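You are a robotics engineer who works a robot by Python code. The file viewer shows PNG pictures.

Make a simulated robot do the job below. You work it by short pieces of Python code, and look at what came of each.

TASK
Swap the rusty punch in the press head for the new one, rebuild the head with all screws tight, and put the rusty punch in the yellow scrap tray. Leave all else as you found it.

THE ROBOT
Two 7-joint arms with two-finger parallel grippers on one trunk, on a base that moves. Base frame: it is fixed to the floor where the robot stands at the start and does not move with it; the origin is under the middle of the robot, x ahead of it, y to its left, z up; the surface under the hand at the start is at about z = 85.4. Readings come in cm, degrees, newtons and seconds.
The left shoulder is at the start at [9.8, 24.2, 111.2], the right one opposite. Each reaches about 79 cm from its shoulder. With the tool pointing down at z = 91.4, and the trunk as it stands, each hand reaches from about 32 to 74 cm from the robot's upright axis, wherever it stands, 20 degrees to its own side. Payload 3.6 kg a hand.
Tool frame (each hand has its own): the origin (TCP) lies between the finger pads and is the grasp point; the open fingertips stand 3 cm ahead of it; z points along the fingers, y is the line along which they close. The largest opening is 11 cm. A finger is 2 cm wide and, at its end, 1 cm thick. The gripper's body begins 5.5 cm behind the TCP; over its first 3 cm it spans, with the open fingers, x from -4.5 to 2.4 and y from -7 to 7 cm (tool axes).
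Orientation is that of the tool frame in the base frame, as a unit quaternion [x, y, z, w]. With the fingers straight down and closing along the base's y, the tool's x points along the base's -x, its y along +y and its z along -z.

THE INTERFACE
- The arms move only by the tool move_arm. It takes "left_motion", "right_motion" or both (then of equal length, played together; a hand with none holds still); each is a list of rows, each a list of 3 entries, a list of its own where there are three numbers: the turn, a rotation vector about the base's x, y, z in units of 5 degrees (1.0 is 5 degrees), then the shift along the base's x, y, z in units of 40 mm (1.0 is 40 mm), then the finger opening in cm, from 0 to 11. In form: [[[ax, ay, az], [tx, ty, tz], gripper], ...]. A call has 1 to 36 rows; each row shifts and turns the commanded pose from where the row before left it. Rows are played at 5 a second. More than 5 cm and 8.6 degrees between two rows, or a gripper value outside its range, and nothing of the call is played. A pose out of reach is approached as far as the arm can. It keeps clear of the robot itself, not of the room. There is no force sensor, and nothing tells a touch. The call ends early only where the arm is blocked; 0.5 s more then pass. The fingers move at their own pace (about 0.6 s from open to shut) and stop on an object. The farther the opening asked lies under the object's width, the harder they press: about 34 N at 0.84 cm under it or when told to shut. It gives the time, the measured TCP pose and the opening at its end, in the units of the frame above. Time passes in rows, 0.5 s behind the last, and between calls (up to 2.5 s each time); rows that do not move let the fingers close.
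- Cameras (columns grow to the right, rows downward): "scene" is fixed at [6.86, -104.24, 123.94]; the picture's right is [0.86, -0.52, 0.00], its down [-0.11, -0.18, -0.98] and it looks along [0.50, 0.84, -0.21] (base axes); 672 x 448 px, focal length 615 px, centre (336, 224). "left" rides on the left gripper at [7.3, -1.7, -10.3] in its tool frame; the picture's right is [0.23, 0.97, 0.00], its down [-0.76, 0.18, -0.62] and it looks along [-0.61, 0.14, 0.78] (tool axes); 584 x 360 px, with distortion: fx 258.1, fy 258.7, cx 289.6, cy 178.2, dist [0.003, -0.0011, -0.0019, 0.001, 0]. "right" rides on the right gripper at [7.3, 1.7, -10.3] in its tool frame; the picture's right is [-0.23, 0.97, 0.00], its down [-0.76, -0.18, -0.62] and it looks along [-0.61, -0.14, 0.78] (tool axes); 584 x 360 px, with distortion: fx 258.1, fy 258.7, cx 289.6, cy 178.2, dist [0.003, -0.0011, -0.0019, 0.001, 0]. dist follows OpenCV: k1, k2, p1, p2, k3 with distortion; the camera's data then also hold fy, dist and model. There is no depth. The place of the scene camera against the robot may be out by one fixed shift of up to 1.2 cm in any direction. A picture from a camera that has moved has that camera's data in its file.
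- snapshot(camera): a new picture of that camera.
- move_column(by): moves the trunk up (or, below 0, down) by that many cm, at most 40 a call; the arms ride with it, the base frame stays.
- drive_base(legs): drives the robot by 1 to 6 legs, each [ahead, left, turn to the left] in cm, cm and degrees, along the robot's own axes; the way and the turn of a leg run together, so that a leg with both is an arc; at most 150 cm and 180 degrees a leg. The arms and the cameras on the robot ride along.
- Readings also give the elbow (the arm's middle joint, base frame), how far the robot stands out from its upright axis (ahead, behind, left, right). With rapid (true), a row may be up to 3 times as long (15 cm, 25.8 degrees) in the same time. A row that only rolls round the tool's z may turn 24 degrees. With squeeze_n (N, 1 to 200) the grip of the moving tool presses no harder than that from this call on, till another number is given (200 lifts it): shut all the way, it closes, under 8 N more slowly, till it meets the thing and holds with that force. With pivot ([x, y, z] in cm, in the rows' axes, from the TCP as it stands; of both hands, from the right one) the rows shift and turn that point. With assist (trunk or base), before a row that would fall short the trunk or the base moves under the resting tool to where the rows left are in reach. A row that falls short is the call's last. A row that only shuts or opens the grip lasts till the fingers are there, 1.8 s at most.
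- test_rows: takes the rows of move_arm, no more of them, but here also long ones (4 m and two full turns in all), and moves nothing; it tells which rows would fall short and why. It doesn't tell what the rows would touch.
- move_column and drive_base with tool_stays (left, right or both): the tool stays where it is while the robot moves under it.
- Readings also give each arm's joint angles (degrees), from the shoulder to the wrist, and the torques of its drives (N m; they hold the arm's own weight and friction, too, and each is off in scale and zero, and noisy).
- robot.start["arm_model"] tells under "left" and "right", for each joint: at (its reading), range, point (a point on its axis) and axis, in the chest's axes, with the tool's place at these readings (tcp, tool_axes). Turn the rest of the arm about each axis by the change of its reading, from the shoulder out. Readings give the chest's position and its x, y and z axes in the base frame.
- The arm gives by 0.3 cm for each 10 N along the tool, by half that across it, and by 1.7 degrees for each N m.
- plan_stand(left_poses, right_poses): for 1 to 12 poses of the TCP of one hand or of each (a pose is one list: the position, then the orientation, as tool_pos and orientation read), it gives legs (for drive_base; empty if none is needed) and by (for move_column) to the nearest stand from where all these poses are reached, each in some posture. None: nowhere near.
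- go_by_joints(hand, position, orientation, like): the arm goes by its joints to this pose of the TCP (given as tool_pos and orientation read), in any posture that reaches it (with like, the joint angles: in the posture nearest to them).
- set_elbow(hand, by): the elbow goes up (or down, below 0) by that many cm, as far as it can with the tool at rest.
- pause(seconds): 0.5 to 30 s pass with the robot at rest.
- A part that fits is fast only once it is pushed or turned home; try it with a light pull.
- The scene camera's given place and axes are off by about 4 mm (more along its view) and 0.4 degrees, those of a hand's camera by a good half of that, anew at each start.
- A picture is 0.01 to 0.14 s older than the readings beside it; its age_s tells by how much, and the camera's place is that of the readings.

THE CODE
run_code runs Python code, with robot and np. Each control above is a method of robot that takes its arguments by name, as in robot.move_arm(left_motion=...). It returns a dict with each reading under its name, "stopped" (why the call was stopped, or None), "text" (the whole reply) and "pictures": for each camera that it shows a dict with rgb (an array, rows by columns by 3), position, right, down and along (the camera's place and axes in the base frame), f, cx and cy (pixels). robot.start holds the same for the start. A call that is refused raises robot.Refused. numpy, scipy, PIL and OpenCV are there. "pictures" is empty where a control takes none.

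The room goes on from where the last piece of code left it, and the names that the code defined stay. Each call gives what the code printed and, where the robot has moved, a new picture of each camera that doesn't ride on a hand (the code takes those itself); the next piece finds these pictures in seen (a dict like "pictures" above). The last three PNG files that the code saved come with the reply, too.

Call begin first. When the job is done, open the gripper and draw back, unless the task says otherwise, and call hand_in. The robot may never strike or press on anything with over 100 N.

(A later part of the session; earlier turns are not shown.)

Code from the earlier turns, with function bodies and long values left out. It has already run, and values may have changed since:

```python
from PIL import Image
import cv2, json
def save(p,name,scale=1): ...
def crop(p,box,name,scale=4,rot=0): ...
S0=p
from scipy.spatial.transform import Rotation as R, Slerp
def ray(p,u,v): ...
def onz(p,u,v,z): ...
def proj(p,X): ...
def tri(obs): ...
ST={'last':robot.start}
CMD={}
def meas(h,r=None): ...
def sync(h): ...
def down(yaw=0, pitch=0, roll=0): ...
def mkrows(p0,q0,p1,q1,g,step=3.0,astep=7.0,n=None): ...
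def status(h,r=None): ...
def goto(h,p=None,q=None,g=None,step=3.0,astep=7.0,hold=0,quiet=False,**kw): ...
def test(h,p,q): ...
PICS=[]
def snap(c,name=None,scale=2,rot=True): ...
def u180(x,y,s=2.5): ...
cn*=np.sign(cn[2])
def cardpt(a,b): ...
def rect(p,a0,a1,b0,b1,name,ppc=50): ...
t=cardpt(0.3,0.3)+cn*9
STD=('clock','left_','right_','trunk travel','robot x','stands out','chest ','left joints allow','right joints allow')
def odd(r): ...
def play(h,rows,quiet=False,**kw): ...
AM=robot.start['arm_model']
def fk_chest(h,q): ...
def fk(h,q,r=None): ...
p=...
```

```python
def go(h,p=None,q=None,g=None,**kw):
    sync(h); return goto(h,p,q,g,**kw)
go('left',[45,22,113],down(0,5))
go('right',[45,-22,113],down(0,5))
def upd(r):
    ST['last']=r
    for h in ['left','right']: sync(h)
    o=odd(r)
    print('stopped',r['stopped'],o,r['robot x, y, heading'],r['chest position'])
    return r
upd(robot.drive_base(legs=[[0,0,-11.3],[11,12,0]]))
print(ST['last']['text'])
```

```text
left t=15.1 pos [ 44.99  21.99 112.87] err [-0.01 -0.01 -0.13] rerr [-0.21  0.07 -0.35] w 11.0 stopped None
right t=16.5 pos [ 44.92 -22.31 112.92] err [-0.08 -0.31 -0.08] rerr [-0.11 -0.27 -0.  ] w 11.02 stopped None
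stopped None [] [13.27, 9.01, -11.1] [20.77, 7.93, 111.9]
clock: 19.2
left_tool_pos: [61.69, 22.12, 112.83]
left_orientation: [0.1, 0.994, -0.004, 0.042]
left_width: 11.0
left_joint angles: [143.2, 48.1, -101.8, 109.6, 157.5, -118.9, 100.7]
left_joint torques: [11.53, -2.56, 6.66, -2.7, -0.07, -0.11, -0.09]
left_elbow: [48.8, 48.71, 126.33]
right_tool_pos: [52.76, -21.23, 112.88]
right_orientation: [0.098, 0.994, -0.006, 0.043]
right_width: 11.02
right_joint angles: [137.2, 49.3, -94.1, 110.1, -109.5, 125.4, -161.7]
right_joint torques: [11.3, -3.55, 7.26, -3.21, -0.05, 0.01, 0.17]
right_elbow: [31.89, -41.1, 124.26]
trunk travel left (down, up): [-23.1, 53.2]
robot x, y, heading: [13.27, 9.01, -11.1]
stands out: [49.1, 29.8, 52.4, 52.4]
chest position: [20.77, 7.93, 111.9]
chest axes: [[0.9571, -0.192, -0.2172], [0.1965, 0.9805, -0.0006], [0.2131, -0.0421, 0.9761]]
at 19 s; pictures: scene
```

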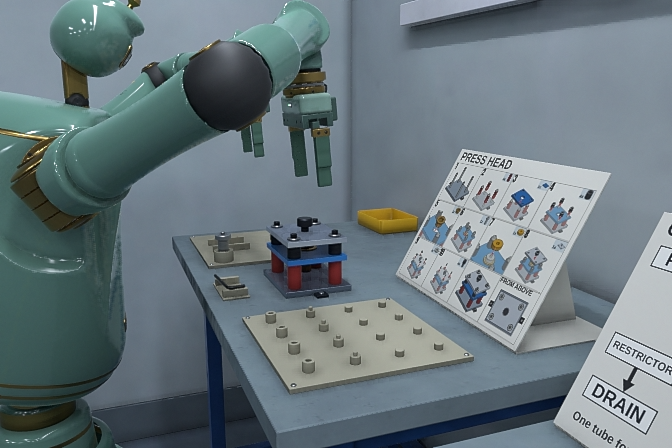

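```python
upd(robot.move_column(by=10))
print(ST['last']['text'])
go('left',[68,33,110],down(-11,0))
p=snap('left'); crop(p,(0,0,584,260),'a.png',2.5,180)
print(ST['last']['text'])
```

```text
stopped None [] [13.25, 9.0, -11.1] [17.57, 8.56, 121.93]
clock: 21.0
left_tool_pos: [61.55, 22.14, 122.87]
left_orientation: [0.1, 0.994, -0.005, 0.043]
left_width: 11.0
left_joint angles: [140.2, 43.9, -109.7, 102.4, 154.6, -112.4, 91.0]
left_joint torques: [12.68, -2.72, 7.09, -3.12, 0.01, -0.15, -0.06]
left_elbow: [45.91, 47.73, 137.86]
right_tool_pos: [52.75, -21.26, 122.68]
right_orientation: [0.098, 0.994, -0.006, 0.046]
right_width: 11.02
right_joint angles: [133.3, 45.8, -100.2, 103.2, -107.6, 120.4, -164.3]
right_joint torques: [12.72, -3.4, 7.64, -3.36, 0.01, 0.06, 0.13]
right_elbow: [29.55, -39.22, 135.09]
trunk travel left (down, up): [-33.1, 43.2]
robot x, y, heading: [13.25, 9.0, -11.1]
stands out: [49.1, 29.9, 51.1, 51.5]
chest position: [17.57, 8.56, 121.93]
chest axes: [[0.9733, -0.195, -0.1211], [0.1965, 0.9805, 0.0], [0.1188, -0.0238, 0.9926]]
left t=23.0 pos [ 67.94  33.1  110.01] err [-0.06  0.1   0.01] rerr [-0.   -0.   -0.14] w 11.0 stopped None
clock: 23.0
left_tool_pos: [67.94, 33.1, 110.01]
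left_orientation: [0.097, 0.995, 0.0, 0.0]
left_width: 11.0
left_joint angles: [122.2, 57.0, -111.3, 96.0, 137.8, -107.7, 71.0]
left_joint torques: [13.53, -2.5, 7.6, -0.82, -0.13, -0.06, -0.04]
left_elbow: [46.48, 52.71, 128.74]
right_tool_pos: [52.63, -21.18, 122.75]
right_orientation: [0.099, 0.994, -0.005, 0.043]
right_width: 11.02
right_joint angles: [133.3, 45.8, -100.3, 102.7, -107.3, 120.6, -164.8]
right_joint torques: [11.85, -3.49, 7.34, -3.04, -0.03, -0.04, 0.15]
right_elbow: [29.55, -39.22, 135.09]
left joints allow a turn about the tool's z of: [280.0, -110.0]
trunk travel left (down, up): [-33.1, 43.2]
robot x, y, heading: [13.24, 9.0, -11.1]
stands out: [54.6, 29.9, 56.1, 51.5]
chest position: [17.41, 8.51, 121.91]
chest axes: [[0.9734, -0.195, -0.1202], [0.1965, 0.9805, 0.0001], [0.1179, -0.0238, 0.9927]]
at 23 s; pictures: scene, a.png
```

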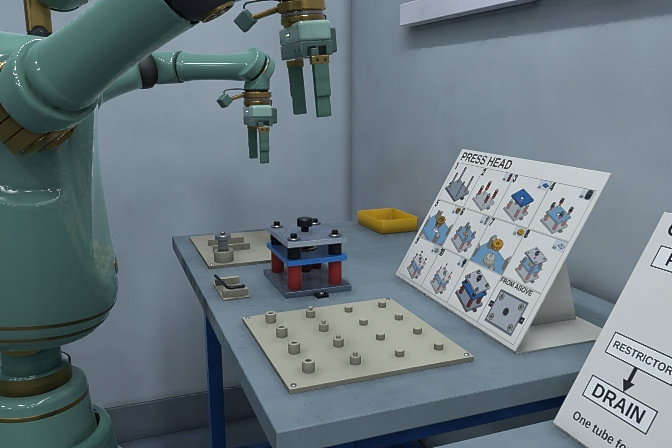

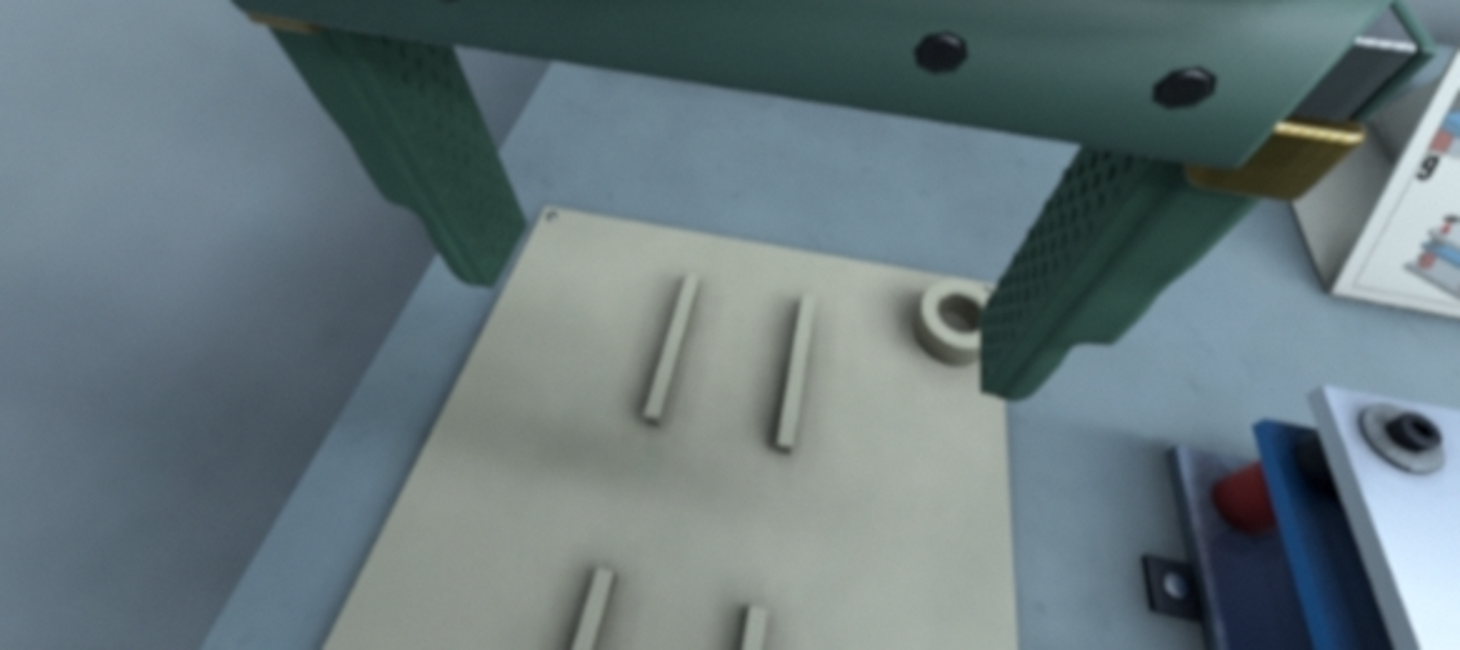

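```python
from PIL import ImageDraw
def ortho(p,c,z,half=10,ppc=None,name=None,grid=1,marks=None,gain=1.0,gamma=1.0):
    # top view: base x up, base y to the left
    hx,hy=(half,half) if np.isscalar(half) else half
    ppc=ppc or 900/(2*max(hx,hy))
    H=int(2*hx*ppc);W=int(2*hy*ppc)
    xs=c[0]+hx-(np.arange(H)+.5)/ppc; ys=c[1]+hy-(np.arange(W)+.5)/ppc
    Y,X=np.meshgrid(ys,xs)
    P=np.stack([X,Y,np.full_like(X,z)],-1).reshape(-1,3)-p['position']
    a,b,d=P@p['right'],P@p['down'],P@p['along']; d=np.maximum(d,1e-3); a=a/d;b=b/d
    if 'dist' in p:
        k1,k2,p1,p2,k3=p['dist']; r2=np.minimum(a*a+b*b,4); f=1+k1*r2+k2*r2*r2
        a,b=a*f+2*p1*a*b+p2*(r2+2*a*a),b*f+p1*(r2+2*b*b)+2*p2*a*b
    u=(a*p['f']+p['cx']).reshape(H,W).astype(np.float32); v=(b*p.get('fy',p['f'])+p['cy']).reshape(H,W).astype(np.float32)
    im=cv2.remap(p['rgb'],u,v,cv2.INTER_CUBIC)
    if gain!=1 or gamma!=1: im=np.clip(255*(im/255.*gain)**gamma,0,255).astype(np.uint8)
    I=Image.fromarray(im); D=ImageDraw.Draw(I,'RGBA')
    if grid:
        for x in np.arange(np.ceil((c[0]-hx)/grid)*grid,c[0]+hx,grid):
            r=(c[0]+hx-x)*ppc-.5; D.line([(0,r),(W,r)],fill=(255,255,0,50)); D.text((2,r),'%g'%round(x,2),fill=(255,0,0,255))
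        for y in np.arange(np.ceil((c[1]-hy)/grid)*grid,c[1]+hy,grid):
            r=(c[1]+hy-y)*ppc-.5; D.line([(r,0),(r,H)],fill=(255,255,0,50)); D.text((r+2,2),'%g'%round(y,2),fill=(255,0,0,255))
    for m in marks or []:
        r=(c[0]+hx-m[0])*ppc-.5; s=(c[1]+hy-m[1])*ppc-.5; rad=(m[2] if len(m)>2 else 0.05)*ppc
        D.ellipse([s-rad,r-rad,s+rad,r+rad],outline=(0,255,0,200))
    if name: I.save(name)
    return I
pA=PICS[-1]
go('left',[57,30,108],down(-11,0)); pB=snap('left')
ortho(pA,(68,30),86,20,name='a.png',grid=2)
ortho(pB,(62,30),86,20,name='b.png',grid=2)
crop(pB,(0,0,584,260),'c.png',2.5,180)
```

```text
left t=24.4 pos [ 56.96  29.91 108.39] err [-0.04 -0.09  0.39] rerr [-0.03 -0.34 -0.02] w 11.0 stopped None
at 24 s; pictures: scene, a.png, b.png, c.png
```

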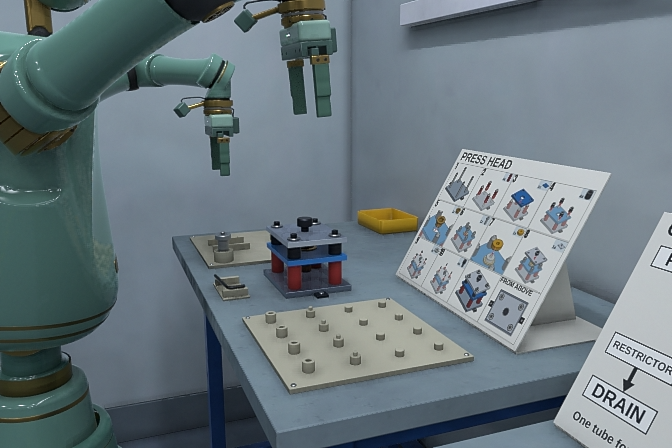

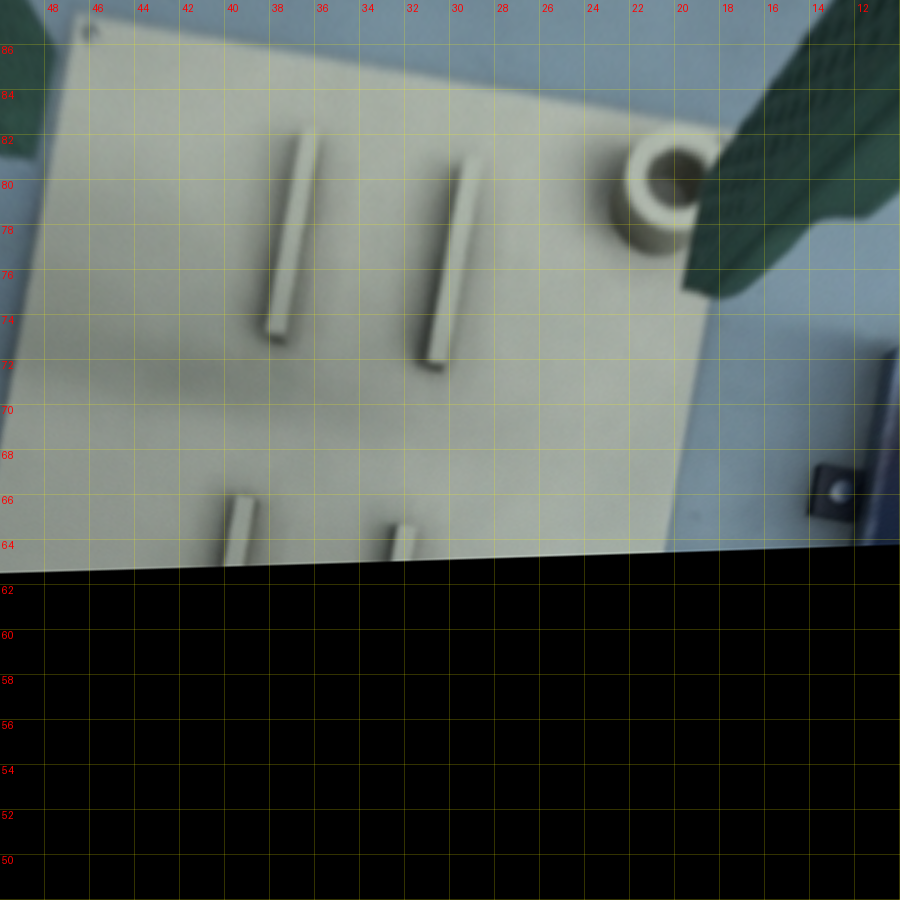

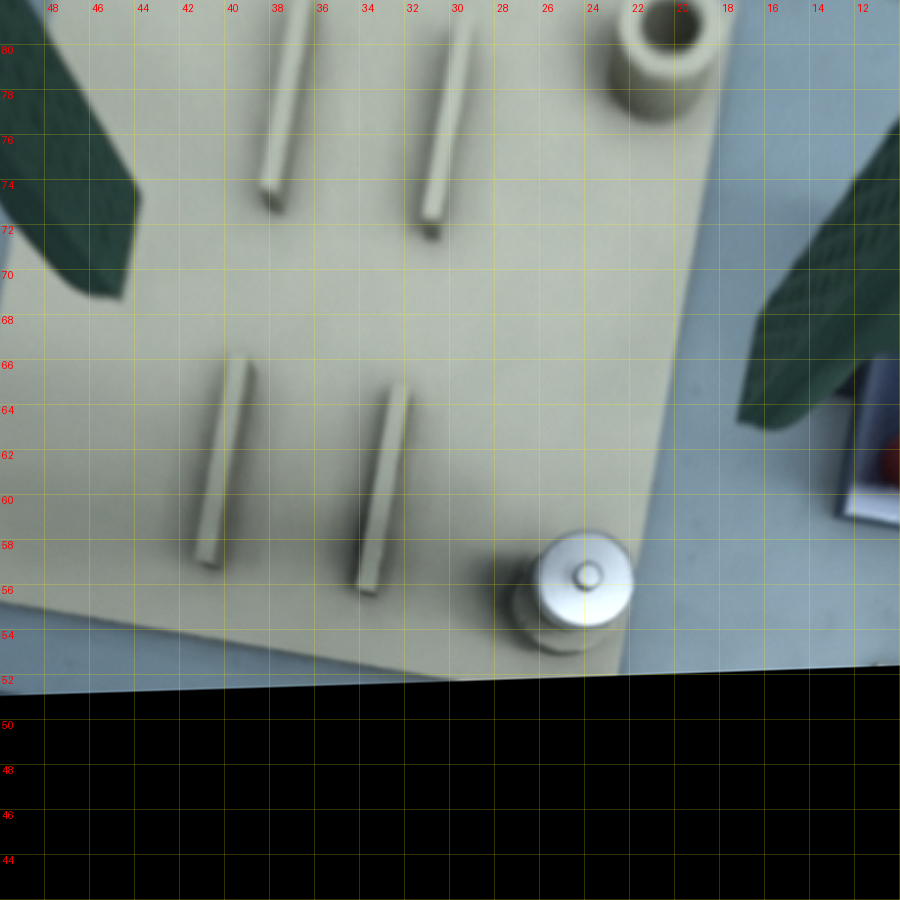

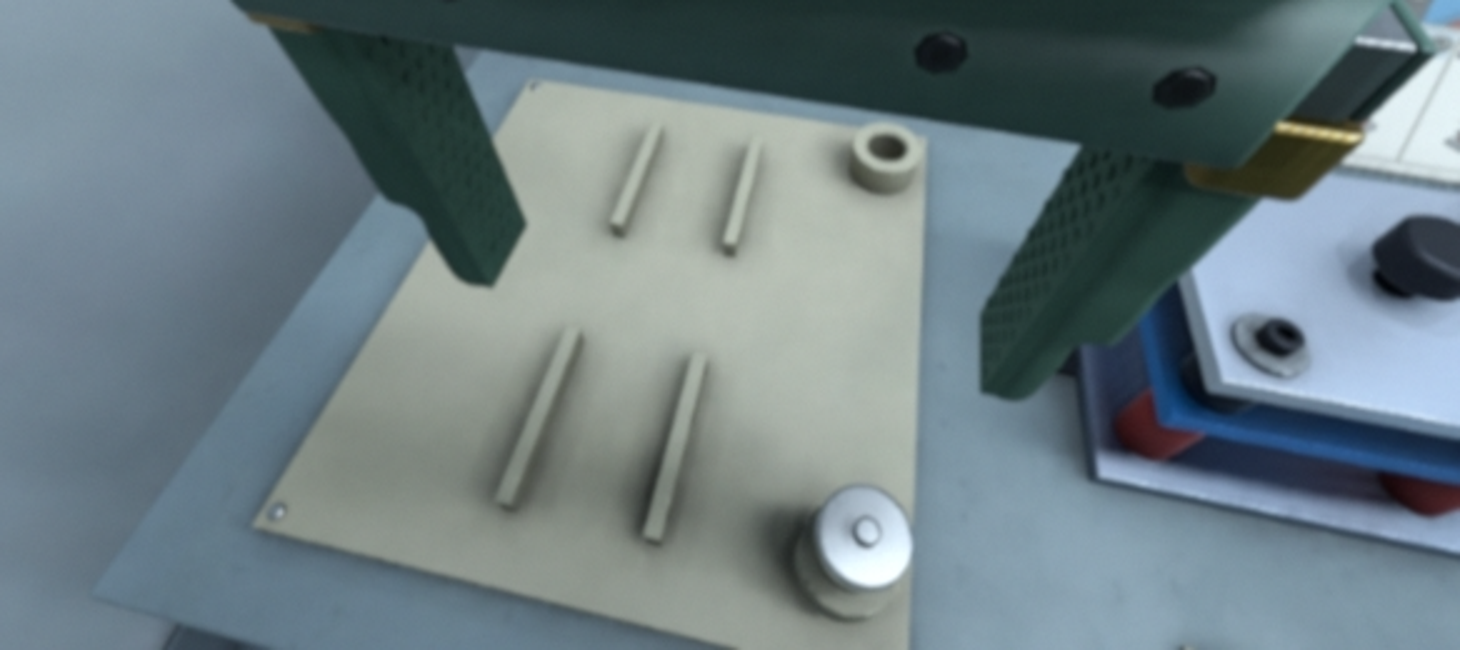

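```python
go('left',[58,36,112],down(-11,0))
go('right',[59,1,110],down(-11,0)); p1=snap('right')
crop(p1,(0,0,584,260),'a.png',2.5,180)
go('right',[48,3,103],down(-11,0)); p2=snap('right')
crop(p2,(0,0,584,260),'b.png',2.5,180)
print(ST['last']['text'])
```

```text
left t=25.6 pos [ 57.96  36.01 111.65] err [-0.04  0.01 -0.35] rerr [ 0.03  0.34 -0.25] w 11.0 stopped None
right t=27.8 pos [ 58.92   0.94 110.38] err [-0.08 -0.06  0.38] rerr [-0.01 -0.11 -0.02] w 11.02 stopped None
right t=29.8 pos [ 48.16   2.9  102.66] err [ 0.16 -0.1  -0.34] rerr [ 0.1  -0.13  0.09] w 11.02 stopped None
clock: 29.8
left_tool_pos: [57.95, 36.03, 111.62]
left_orientation: [0.097, 0.995, 0.0, -0.003]
left_width: 11.0
left_joint angles: [132.3, 72.6, -113.0, 119.0, 143.3, -116.7, 84.1]
left_joint torques: [9.4, -4.74, 7.18, -1.19, -0.03, -0.09, -0.08]
left_elbow: [39.64, 58.37, 127.7]
right_tool_pos: [48.16, 2.9, 102.66]
right_orientation: [0.095, 0.995, 0.001, 0.001]
right_width: 11.02
right_joint angles: [103.9, 12.8, -96.6, 112.3, -116.3, 99.5, -112.1]
right_joint torques: [12.96, -0.96, 7.83, -1.21, -0.06, -0.03, 0.21]
right_elbow: [43.86, -25.33, 125.09]
right joints allow a turn about the tool's z of: [310.0, -60.0]
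trunk travel left (down, up): [-33.1, 43.2]
robot x, y, heading: [13.24, 9.0, -11.1]
stands out: [44.2, 29.9, 60.2, 34.1]
chest position: [17.33, 8.52, 121.88]
chest axes: [[0.9734, -0.1951, -0.1205], [0.1965, 0.9805, -0.0002], [0.1182, -0.0235, 0.9927]]
at 30 s; pictures: scene, a.png, b.png
```

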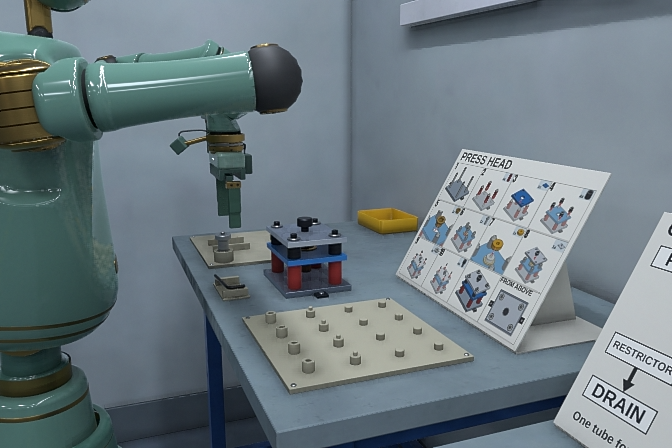

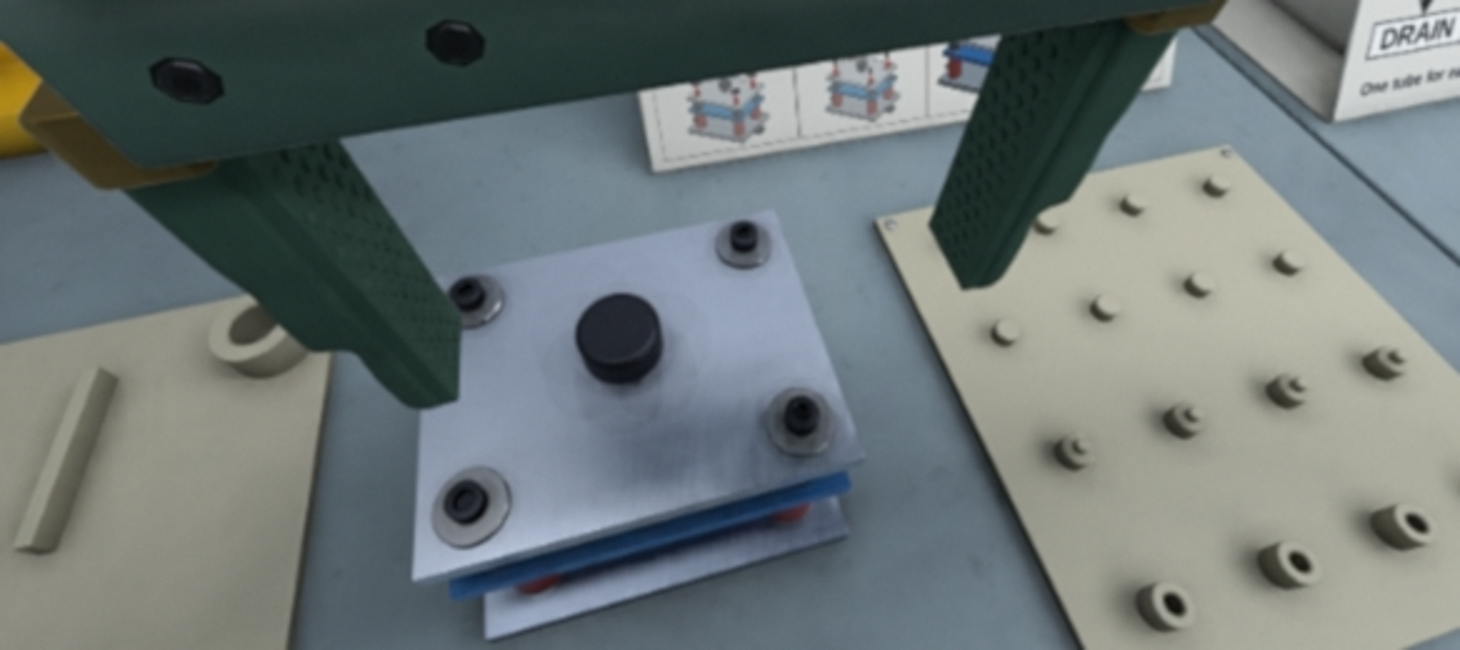

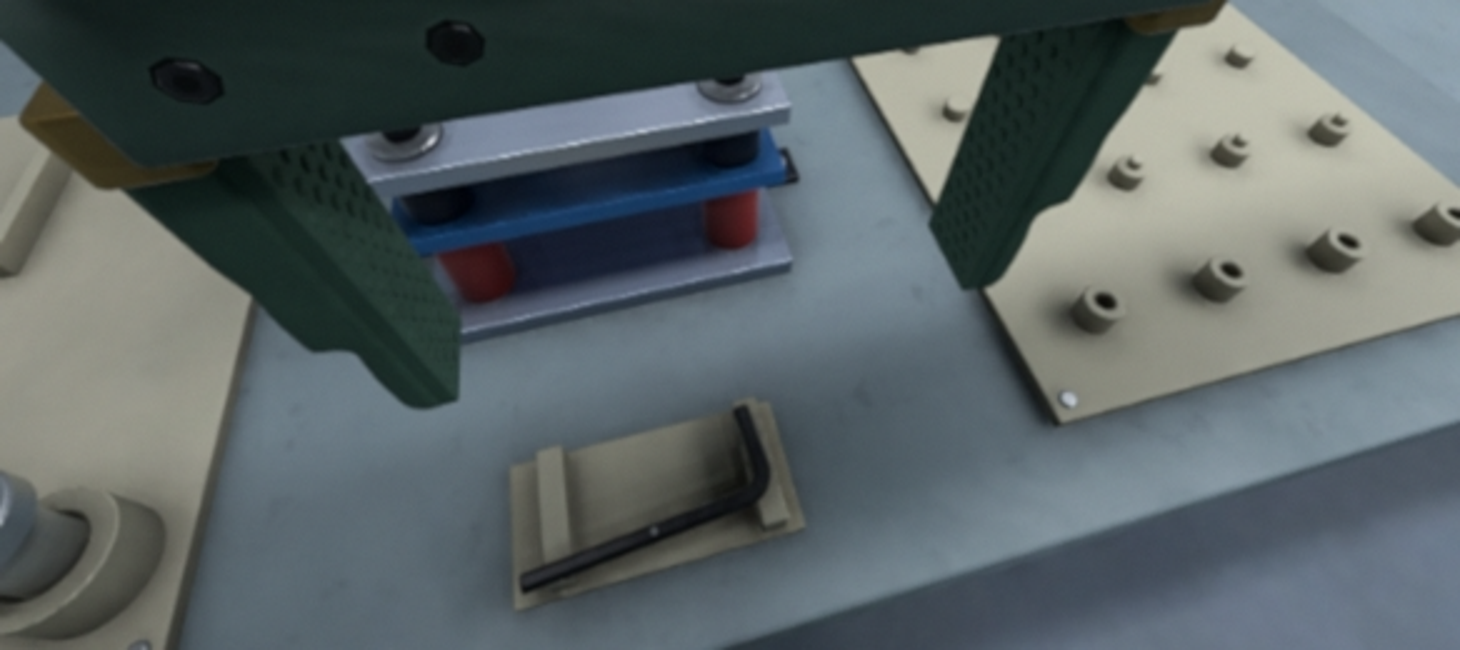

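```python
for i in range(3):
    r=robot.pause(seconds=0.5); ST['last']=r; status('right'); print(r['left_tool_pos'])
r=play('right',[[[0,0,0],[0,0,0],11]])
r=play('right',[[[0,0,0],[0,0,0.05],11]])
r=play('right',[[[0,0,0],[0,0,0.05],11]])
r=play('right',[[[0,0,0],[0.025,0,0],11]])
r=play('right',[[[0,0,0],[0.025,0,0],11]])
r=play('right',[[[0,0,0],[0.0,0.025,0],11]])
r=play('right',[[[0,0,0],[0.0,0.025,0],11]])
r=play('right',[[[0,0,0],[0.0,0.0,0],11]])
a=robot.snapshot(camera='right')['pictures']['right'];b=robot.snapshot(camera='right')['pictures']['right']
print(np.std(a['rgb'].astype(float)-b['rgb']),a['position'],b['position'])
ortho(p2,(48,4),87.8,7,name='a.png',gamma=0.7)
ortho(p1,(63.5,2),96.5,9,name='b.png',gamma=0.6)
print(tri([(p1,584-743/2.5-.5,260-237/2.5-.5),(S0,180+930/6-.5,195+212/6-.5)]))
print(tri([(p1,584-801/2.5-.5,260-410/2.5-.5),(S0,180+682/6-.5,195+234/6-.5)]))
print(tri([(p1,584-464/2.5-.5,260-501/2.5-.5),(S0,180+581/6-.5,195+161/6-.5)]))
print(tri([(p1,584-619/2.5-.5,260-331/2.5-.5),(S0,180+749/6-.5,195+141/6-.5)]))
```

```text
right t=30.3 pos [ 48.16   2.92 102.66] err [ 0.16 -0.08 -0.34] rerr [ 0.1  -0.13  0.09] w 11.02 stopped None
[57.95, 36.03, 111.63]
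right t=30.8 pos [ 48.15   2.93 102.66] err [ 0.15 -0.07 -0.34] rerr [ 0.1  -0.13  0.09] w 11.02 stopped None
[57.95, 36.03, 111.63]
right t=31.3 pos [ 48.15   2.92 102.66] err [ 0.15 -0.08 -0.34] rerr [ 0.1  -0.13  0.09] w 11.02 stopped None
[57.95, 36.03, 111.63]
right t=31.6 pos [ 48.16   2.92 102.66] err [ 0.16 -0.08 -0.34] rerr [ 0.1  -0.13  0.09] w 11.02 stopped None
right t=32.3 pos [ 48.18   3.07 102.89] err [ 0.18  0.07 -0.31] rerr [ 0.1  -0.13 -0.02] w 11.02 stopped None
right t=32.9 pos [ 48.31   3.04 103.11] err [ 0.31  0.04 -0.29] rerr [-0.02 -0.23 -0.02] w 11.02 stopped None
right t=33.3 pos [ 48.35   2.99 103.07] err [ 0.25 -0.01 -0.33] rerr [ 0.1  -0.13 -0.02] w 11.02 stopped None
right t=34.0 pos [ 48.46   3.06 103.08] err [ 0.26  0.06 -0.32] rerr [ 0.1  -0.13 -0.02] w 11.02 stopped None
right t=34.4 pos [ 48.34   3.2  103.09] err [ 0.14  0.1  -0.31] rerr [ 0.1  -0.13  0.09] w 11.02 stopped None
right t=35.1 pos [ 48.31   3.27 102.88] err [ 0.11  0.07 -0.52] rerr [ 0.1  -0.13  0.09] w 11.02 stopped None
right t=35.4 pos [ 48.51   3.25 103.09] err [ 0.31  0.05 -0.31] rerr [ 0.1  -0.13  0.09] w 11.02 stopped None
1.0999920136549193 [ 41.66   6.14 113.48] [ 41.66   6.14 113.48]
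(array([67.4, -3.3, 97.1]), [0.07, 0.07])
(array([59.18, -1.92, 97.12]), [0.22, 0.22])
(array([61.24, 10.02, 97.03]), [0.1, 0.1])
(array([64.3 ,  3.28, 98.65]), [0.12, 0.12])
at 35 s; pictures: scene, a.png, b.png
```

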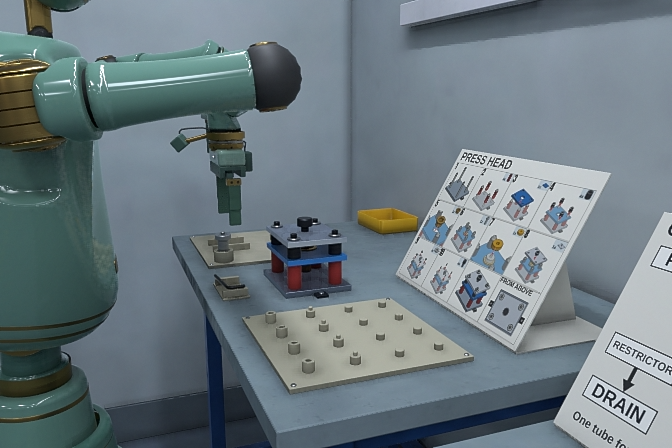

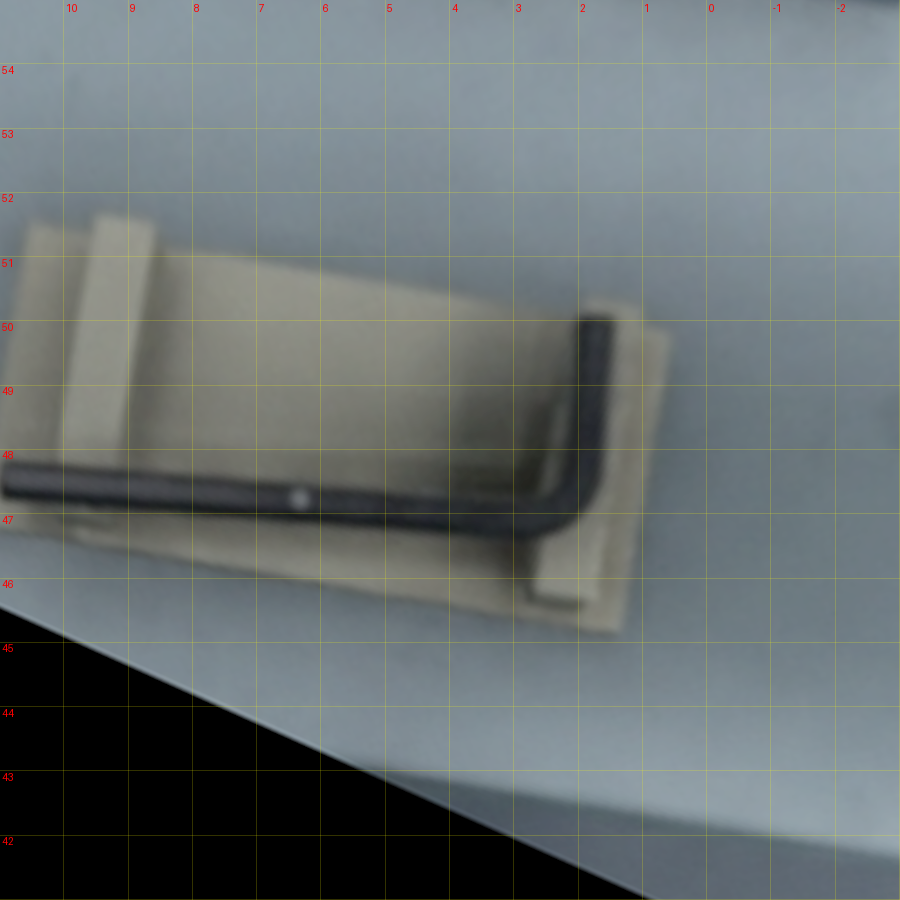

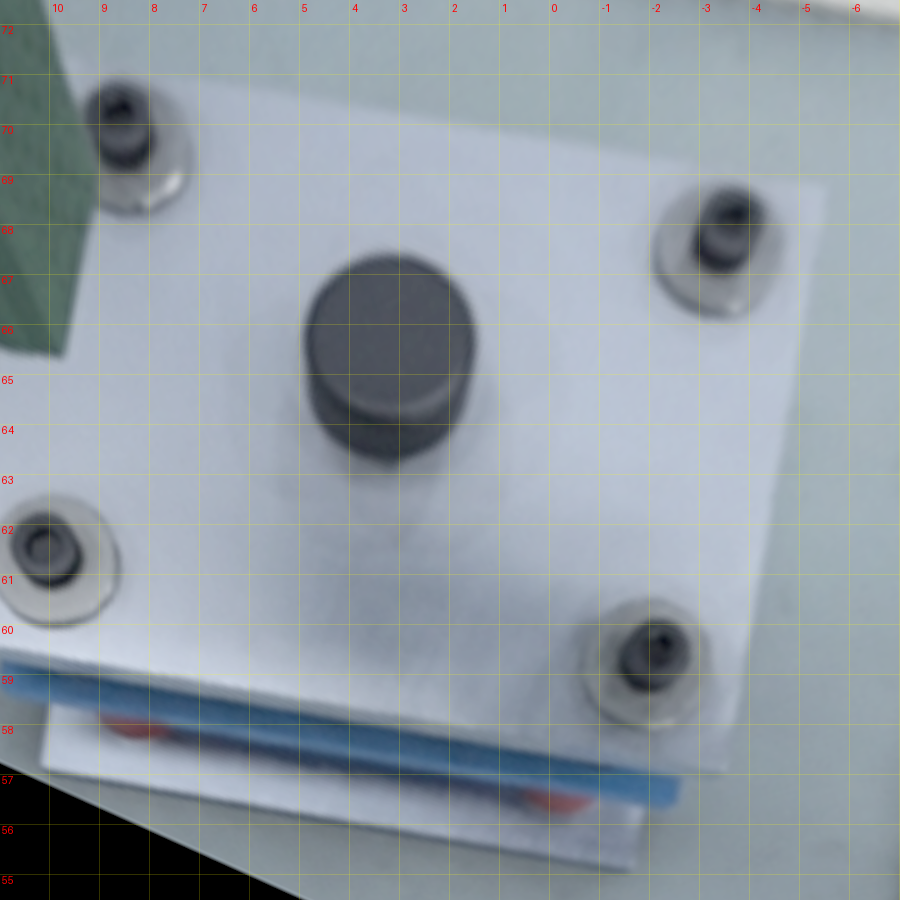

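```python
def shot(c,n=3):
    ps=[robot.snapshot(camera=c)['pictures'][c] for i in range(n)]
    p=dict(ps[-1]); p['f32']=np.mean([q['rgb'] for q in ps],axis=0).astype(np.float32); p['rgb']=np.round(p['f32']).astype(np.uint8)
    p['cam']=c; p['id']=len(PICS); PICS.append(p)
    if c!='scene':
        p['tcp']=meas(c); p['cmd']=(CMD[c][0].copy(),CMD[c][1]); p['width']=ST['last'][c+'_width']
    return p
def wait(s=0.5):
    ST['last']=robot.pause(seconds=s)
def roll(h,deg,dz=0,step=20,g=None,quiet=True,**kw):
    # turn about base z by deg (ccw from above positive)
    n=int(np.ceil(abs(deg)/step-1e-6)); g=CMD[h][2] if g is None else g
    return play(h,[[[0,0,deg/n/5],[0,0,dz/n/4],float(g)]]*n,quiet,**kw)
# re-centre my record of the commanded pose
CMD['right'][0]+=np.array([0.2,0.02,-0.33])
goto('right',[50,3,106],down(-10)); goto('right',[64.3,3.3,105],down(-10))
CAL=[]
roll('right',45,step=8); wait(); CAL.append(shot('right')); status('right')
for i in range(7):
    roll('right',-45,step=8); wait(); CAL.append(shot('right')); status('right')
print(ST['last']['text'])
def sheet(ps,name,cols=2,box=(0,0,584,240),scale=1.3,rot=True):
    ims=[Image.fromarray(p['rgb']).crop(box) for p in ps]
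    ims=[i.resize((int(i.width*scale),int(i.height*scale)),Image.BICUBIC) for i in ims]
    if rot: ims=[i.rotate(180) for i in ims]
    tile(ims,name,cols)
def tile(ims,name,cols=2):
    w=max(i.width for i in ims);h=max(i.height for i in ims);rows=(len(ims)+cols-1)//cols
    S=Image.new('RGB',(w*cols,h*rows))
    for k,i in enumerate(ims): S.paste(i,((k%cols)*w,(k//cols)*h))
    S.save(name)
sheet(CAL,'a.png')
```

```text
right t=36.2 pos [ 50.04   3.06 105.96] err [ 0.04  0.06 -0.04] rerr [ 0.1  -0.12 -0.1 ] w 11.02 stopped None
right t=37.7 pos [ 64.23   3.41 104.93] err [-0.07  0.11 -0.07] rerr [ 0.   0.  -0.1] w 11.02 stopped None
NOTE None ['right hand out of reach, approached as far as the arm can: row 5 (row 5: joint 7 at its end (1 is at the shoulder); short by 0.0 cm and 7.0 degrees)']
right t=39.2 pos [ 64.22   3.46 104.89] err [-0.08  0.16 -0.11] rerr [ -0.11  -0.03 -17.28] w 11.02 stopped None
Traceback (most recent call last):
  File "code15", line 18, in <module>
    roll('right',45,step=8); wait(); CAL.append(shot('right')); status('right')
    ~~~~^^^^^^^^^^^^^^^^^^^
  File "code15", line 13, in roll
    return play(h,[[[0,0,deg/n/5],[0,0,dz/n/4],float(g)]]*n,quiet,**kw)
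  File "code9", line 14, in play
    print('NOTE',r['stopped'],o); status(h); sync(h); raise RuntimeError('move ended early')
                                                      ^^^^^^^^^^^^^^^^^^^^^^^^^^^^^^^^^^^^^^
RuntimeError: move ended early
at 39 s; pictures: scene
```

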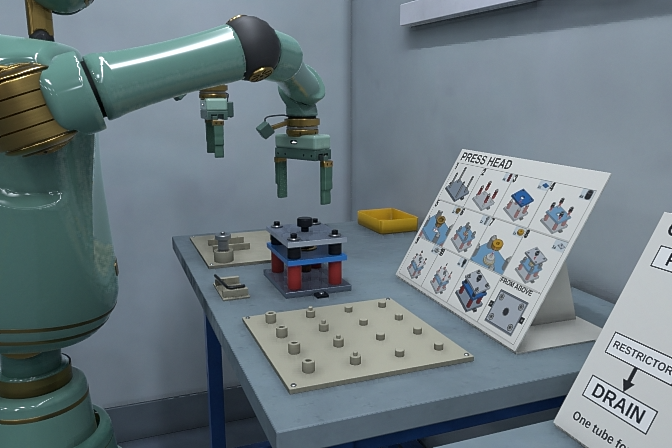

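```python
print(ST['last']['right_joint angles'])
goto('right',[64.3,3.3,105],down(10)); wait()
CAL=[shot('right')]
for i in range(7):
    roll('right',-45,step=8); wait(); CAL.append(shot('right')); status('right'); print(ST['last']['right_joint angles'])
def sheet(ps,name,cols=2,box=(0,0,584,240),scale=1.3,rot=True):
    ims=[Image.fromarray(p['rgb']).crop(box) for p in ps]
    ims=[i.resize((int(i.width*scale),int(i.height*scale)),Image.BICUBIC) for i in ims]
    if rot: ims=[i.rotate(180) for i in ims]
    tile(ims,name,cols)
def tile(ims,name,cols=2):
    w=max(i.width for i in ims);h=max(i.height for i in ims);rows=(len(ims)+cols-1)//cols
    S=Image.new('RGB',(w*cols,h*rows))
    for k,i in enumerate(ims): S.paste(i,((k%cols)*w,(k//cols)*h))
    S.save(name)
sheet(CAL,'a.png')
```

```text
[115.1, -2.9, -113.2, 67.3, -90.3, 90.8, -172.8]
right t=40.0 pos [ 64.3    3.32 105.08] err [0.   0.02 0.08] rerr [ 0.1   0.12 -0.13] w 11.02 stopped None
right t=42.6 pos [ 64.26   3.35 105.1 ] err [-0.04  0.05  0.1 ] rerr [ 0.07 -0.14 -0.02] w 11.02 stopped None
[115.1, -2.5, -112.9, 67.9, -90.7, 90.8, -119.8]
right t=44.6 pos [ 64.23   3.31 105.02] err [-0.07  0.01  0.02] rerr [-0.18  0.15 -0.18] w 11.02 stopped None
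[114.9, -2.7, -112.8, 67.3, -90.9, 91.3, -75.1]
right t=46.7 pos [ 64.3    3.35 105.08] err [0.   0.05 0.08] rerr [-0.31  0.1  -0.08] w 11.02 stopped None
[114.8, -2.8, -112.7, 67.2, -91.3, 91.7, -30.2]
right t=48.9 pos [ 64.29   3.39 105.24] err [-0.01  0.09  0.24] rerr [-0.12  0.1  -0.13] w 11.02 stopped None
[114.6, -2.6, -112.3, 67.2, -91.6, 91.8, 14.8]
right t=51.0 pos [ 64.25   3.4  105.21] err [-0.05  0.1   0.21] rerr [ 0.07  0.22 -0.17] w 11.02 stopped None
[114.4, -2.5, -111.9, 67.1, -91.9, 92.1, 59.8]
right t=53.2 pos [ 64.39   3.24 105.14] err [ 0.09 -0.06  0.14] rerr [ 0.21  0.42 -0.02] w 11.02 stopped None
[114.0, -2.2, -111.5, 67.2, -92.4, 92.3, 104.4]
right t=55.3 pos [ 64.3    3.26 105.09] err [ 0.   -0.04  0.09] rerr [0.3  0.16 0.03] w 11.02 stopped None
[113.8, -2.0, -110.9, 67.4, -93.1, 92.7, 149.5]
at 55 s; pictures: scene, a.png
```

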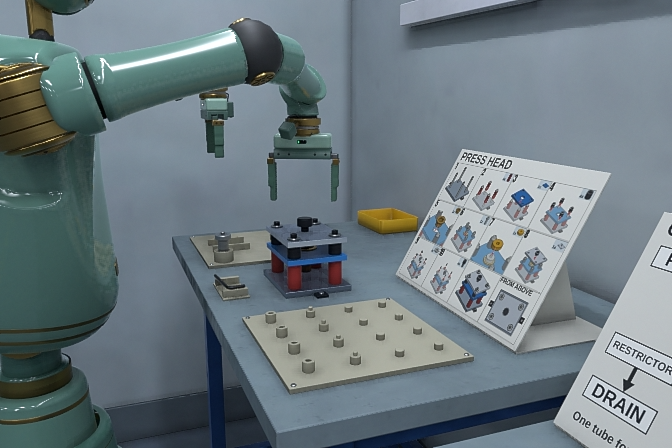

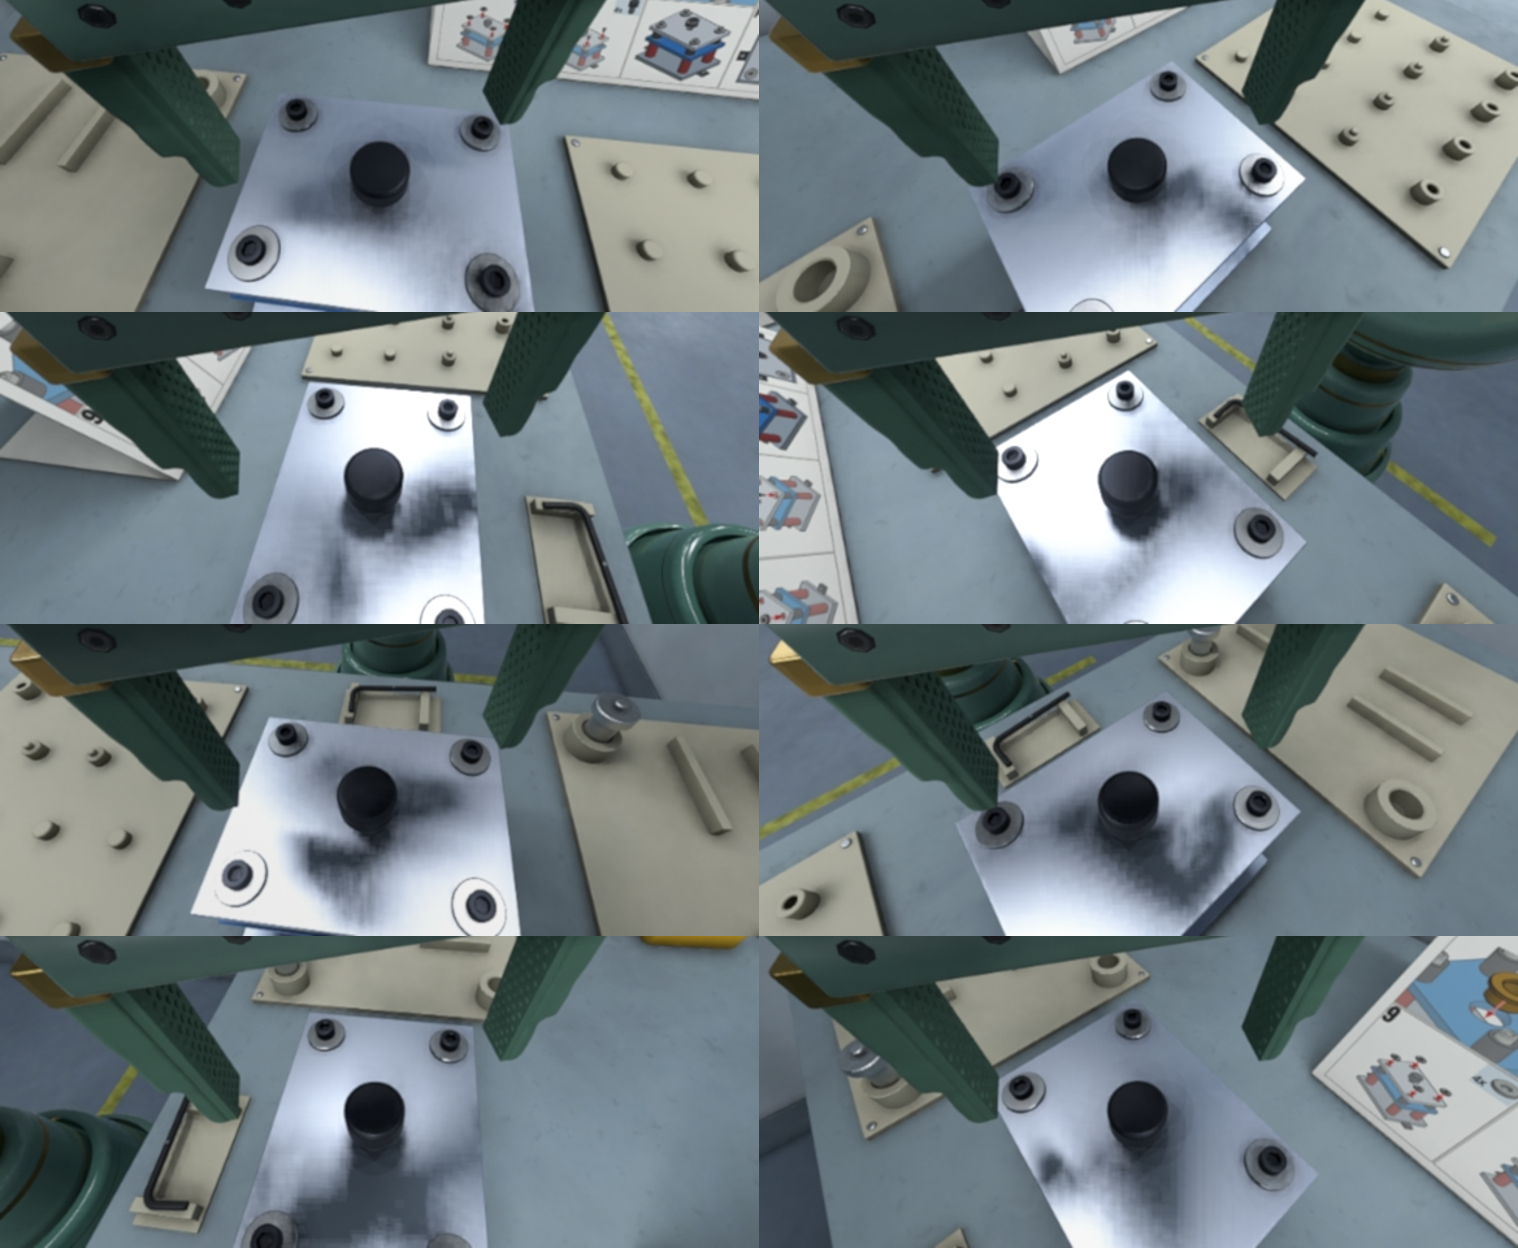

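```python
roll('right',205,step=20)
for q in [down(-100,20),down(-100,-15),down(-100,0,18),down(-100,0,-18),down(-20,18),down(-20,0,15)]:
    goto('right',[64.3,3.3,106],q); wait(); CAL.append(shot('right'))
goto('right',[64.3,3.3,106],down(-20)); wait(); CAL.append(shot('right'))
sheet(CAL[8:],'a.png')
from scipy.ndimage import map_coordinates, gaussian_filter
from scipy.optimize import least_squares
def camT(p):
    M=np.stack([p['right'],p['down'],p['along']],1); return np.array(p['position'],float),R.from_matrix(M)
NOM={}
def nominal(c):
    ts=[];rs=[]
    for p in PICS:
        if p.get('cam')==c:
            cp,cr=camT(p); tp,tr=p['tcp']; ts.append(tr.inv().apply(cp-tp)); rs.append((tr.inv()*cr).as_quat())
    NOM[c]=(np.mean(ts,0),R.from_quat(rs).mean()); print(np.std(ts,0),NOM[c][0],NOM[c][1].as_matrix().round(4))
nominal('right')
```

```text
right t=59.0 pos [ 64.35   3.2  106.15] err [ 0.05 -0.1   0.15] rerr [-0.01  0.24 -0.34] w 11.02 stopped None
right t=61.0 pos [ 64.45   3.25 106.04] err [ 0.15 -0.05  0.04] rerr [-0.15  0.03 -0.06] w 11.02 stopped None
right t=62.8 pos [ 64.28   3.27 106.17] err [-0.02 -0.03  0.17] rerr [-0.25 -0.27  0.03] w 11.02 stopped None
right t=64.9 pos [ 64.48   3.4  106.06] err [0.18 0.1  0.06] rerr [-0.09  0.13  0.  ] w 11.02 stopped None
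right t=68.3 pos [ 64.36   3.34 106.24] err [0.06 0.04 0.24] rerr [ 0.1  -0.12  0.09] w 11.02 stopped None
right t=70.0 pos [ 64.35   3.37 106.26] err [0.05 0.07 0.26] rerr [-0.12 -0.34 -0.26] w 11.02 stopped None
right t=71.5 pos [ 64.37   3.3  106.19] err [0.07 0.   0.19] rerr [ 0.09 -0.13 -0.15] w 11.02 stopped None
[0.09 0.11 0.09] [  7.26   1.68 -10.33] [[-0.23 -0.76 -0.61]
 [ 0.97 -0.18 -0.14]
 [-0.   -0.62  0.78]]
at 72 s; pictures: scene, a.png
```

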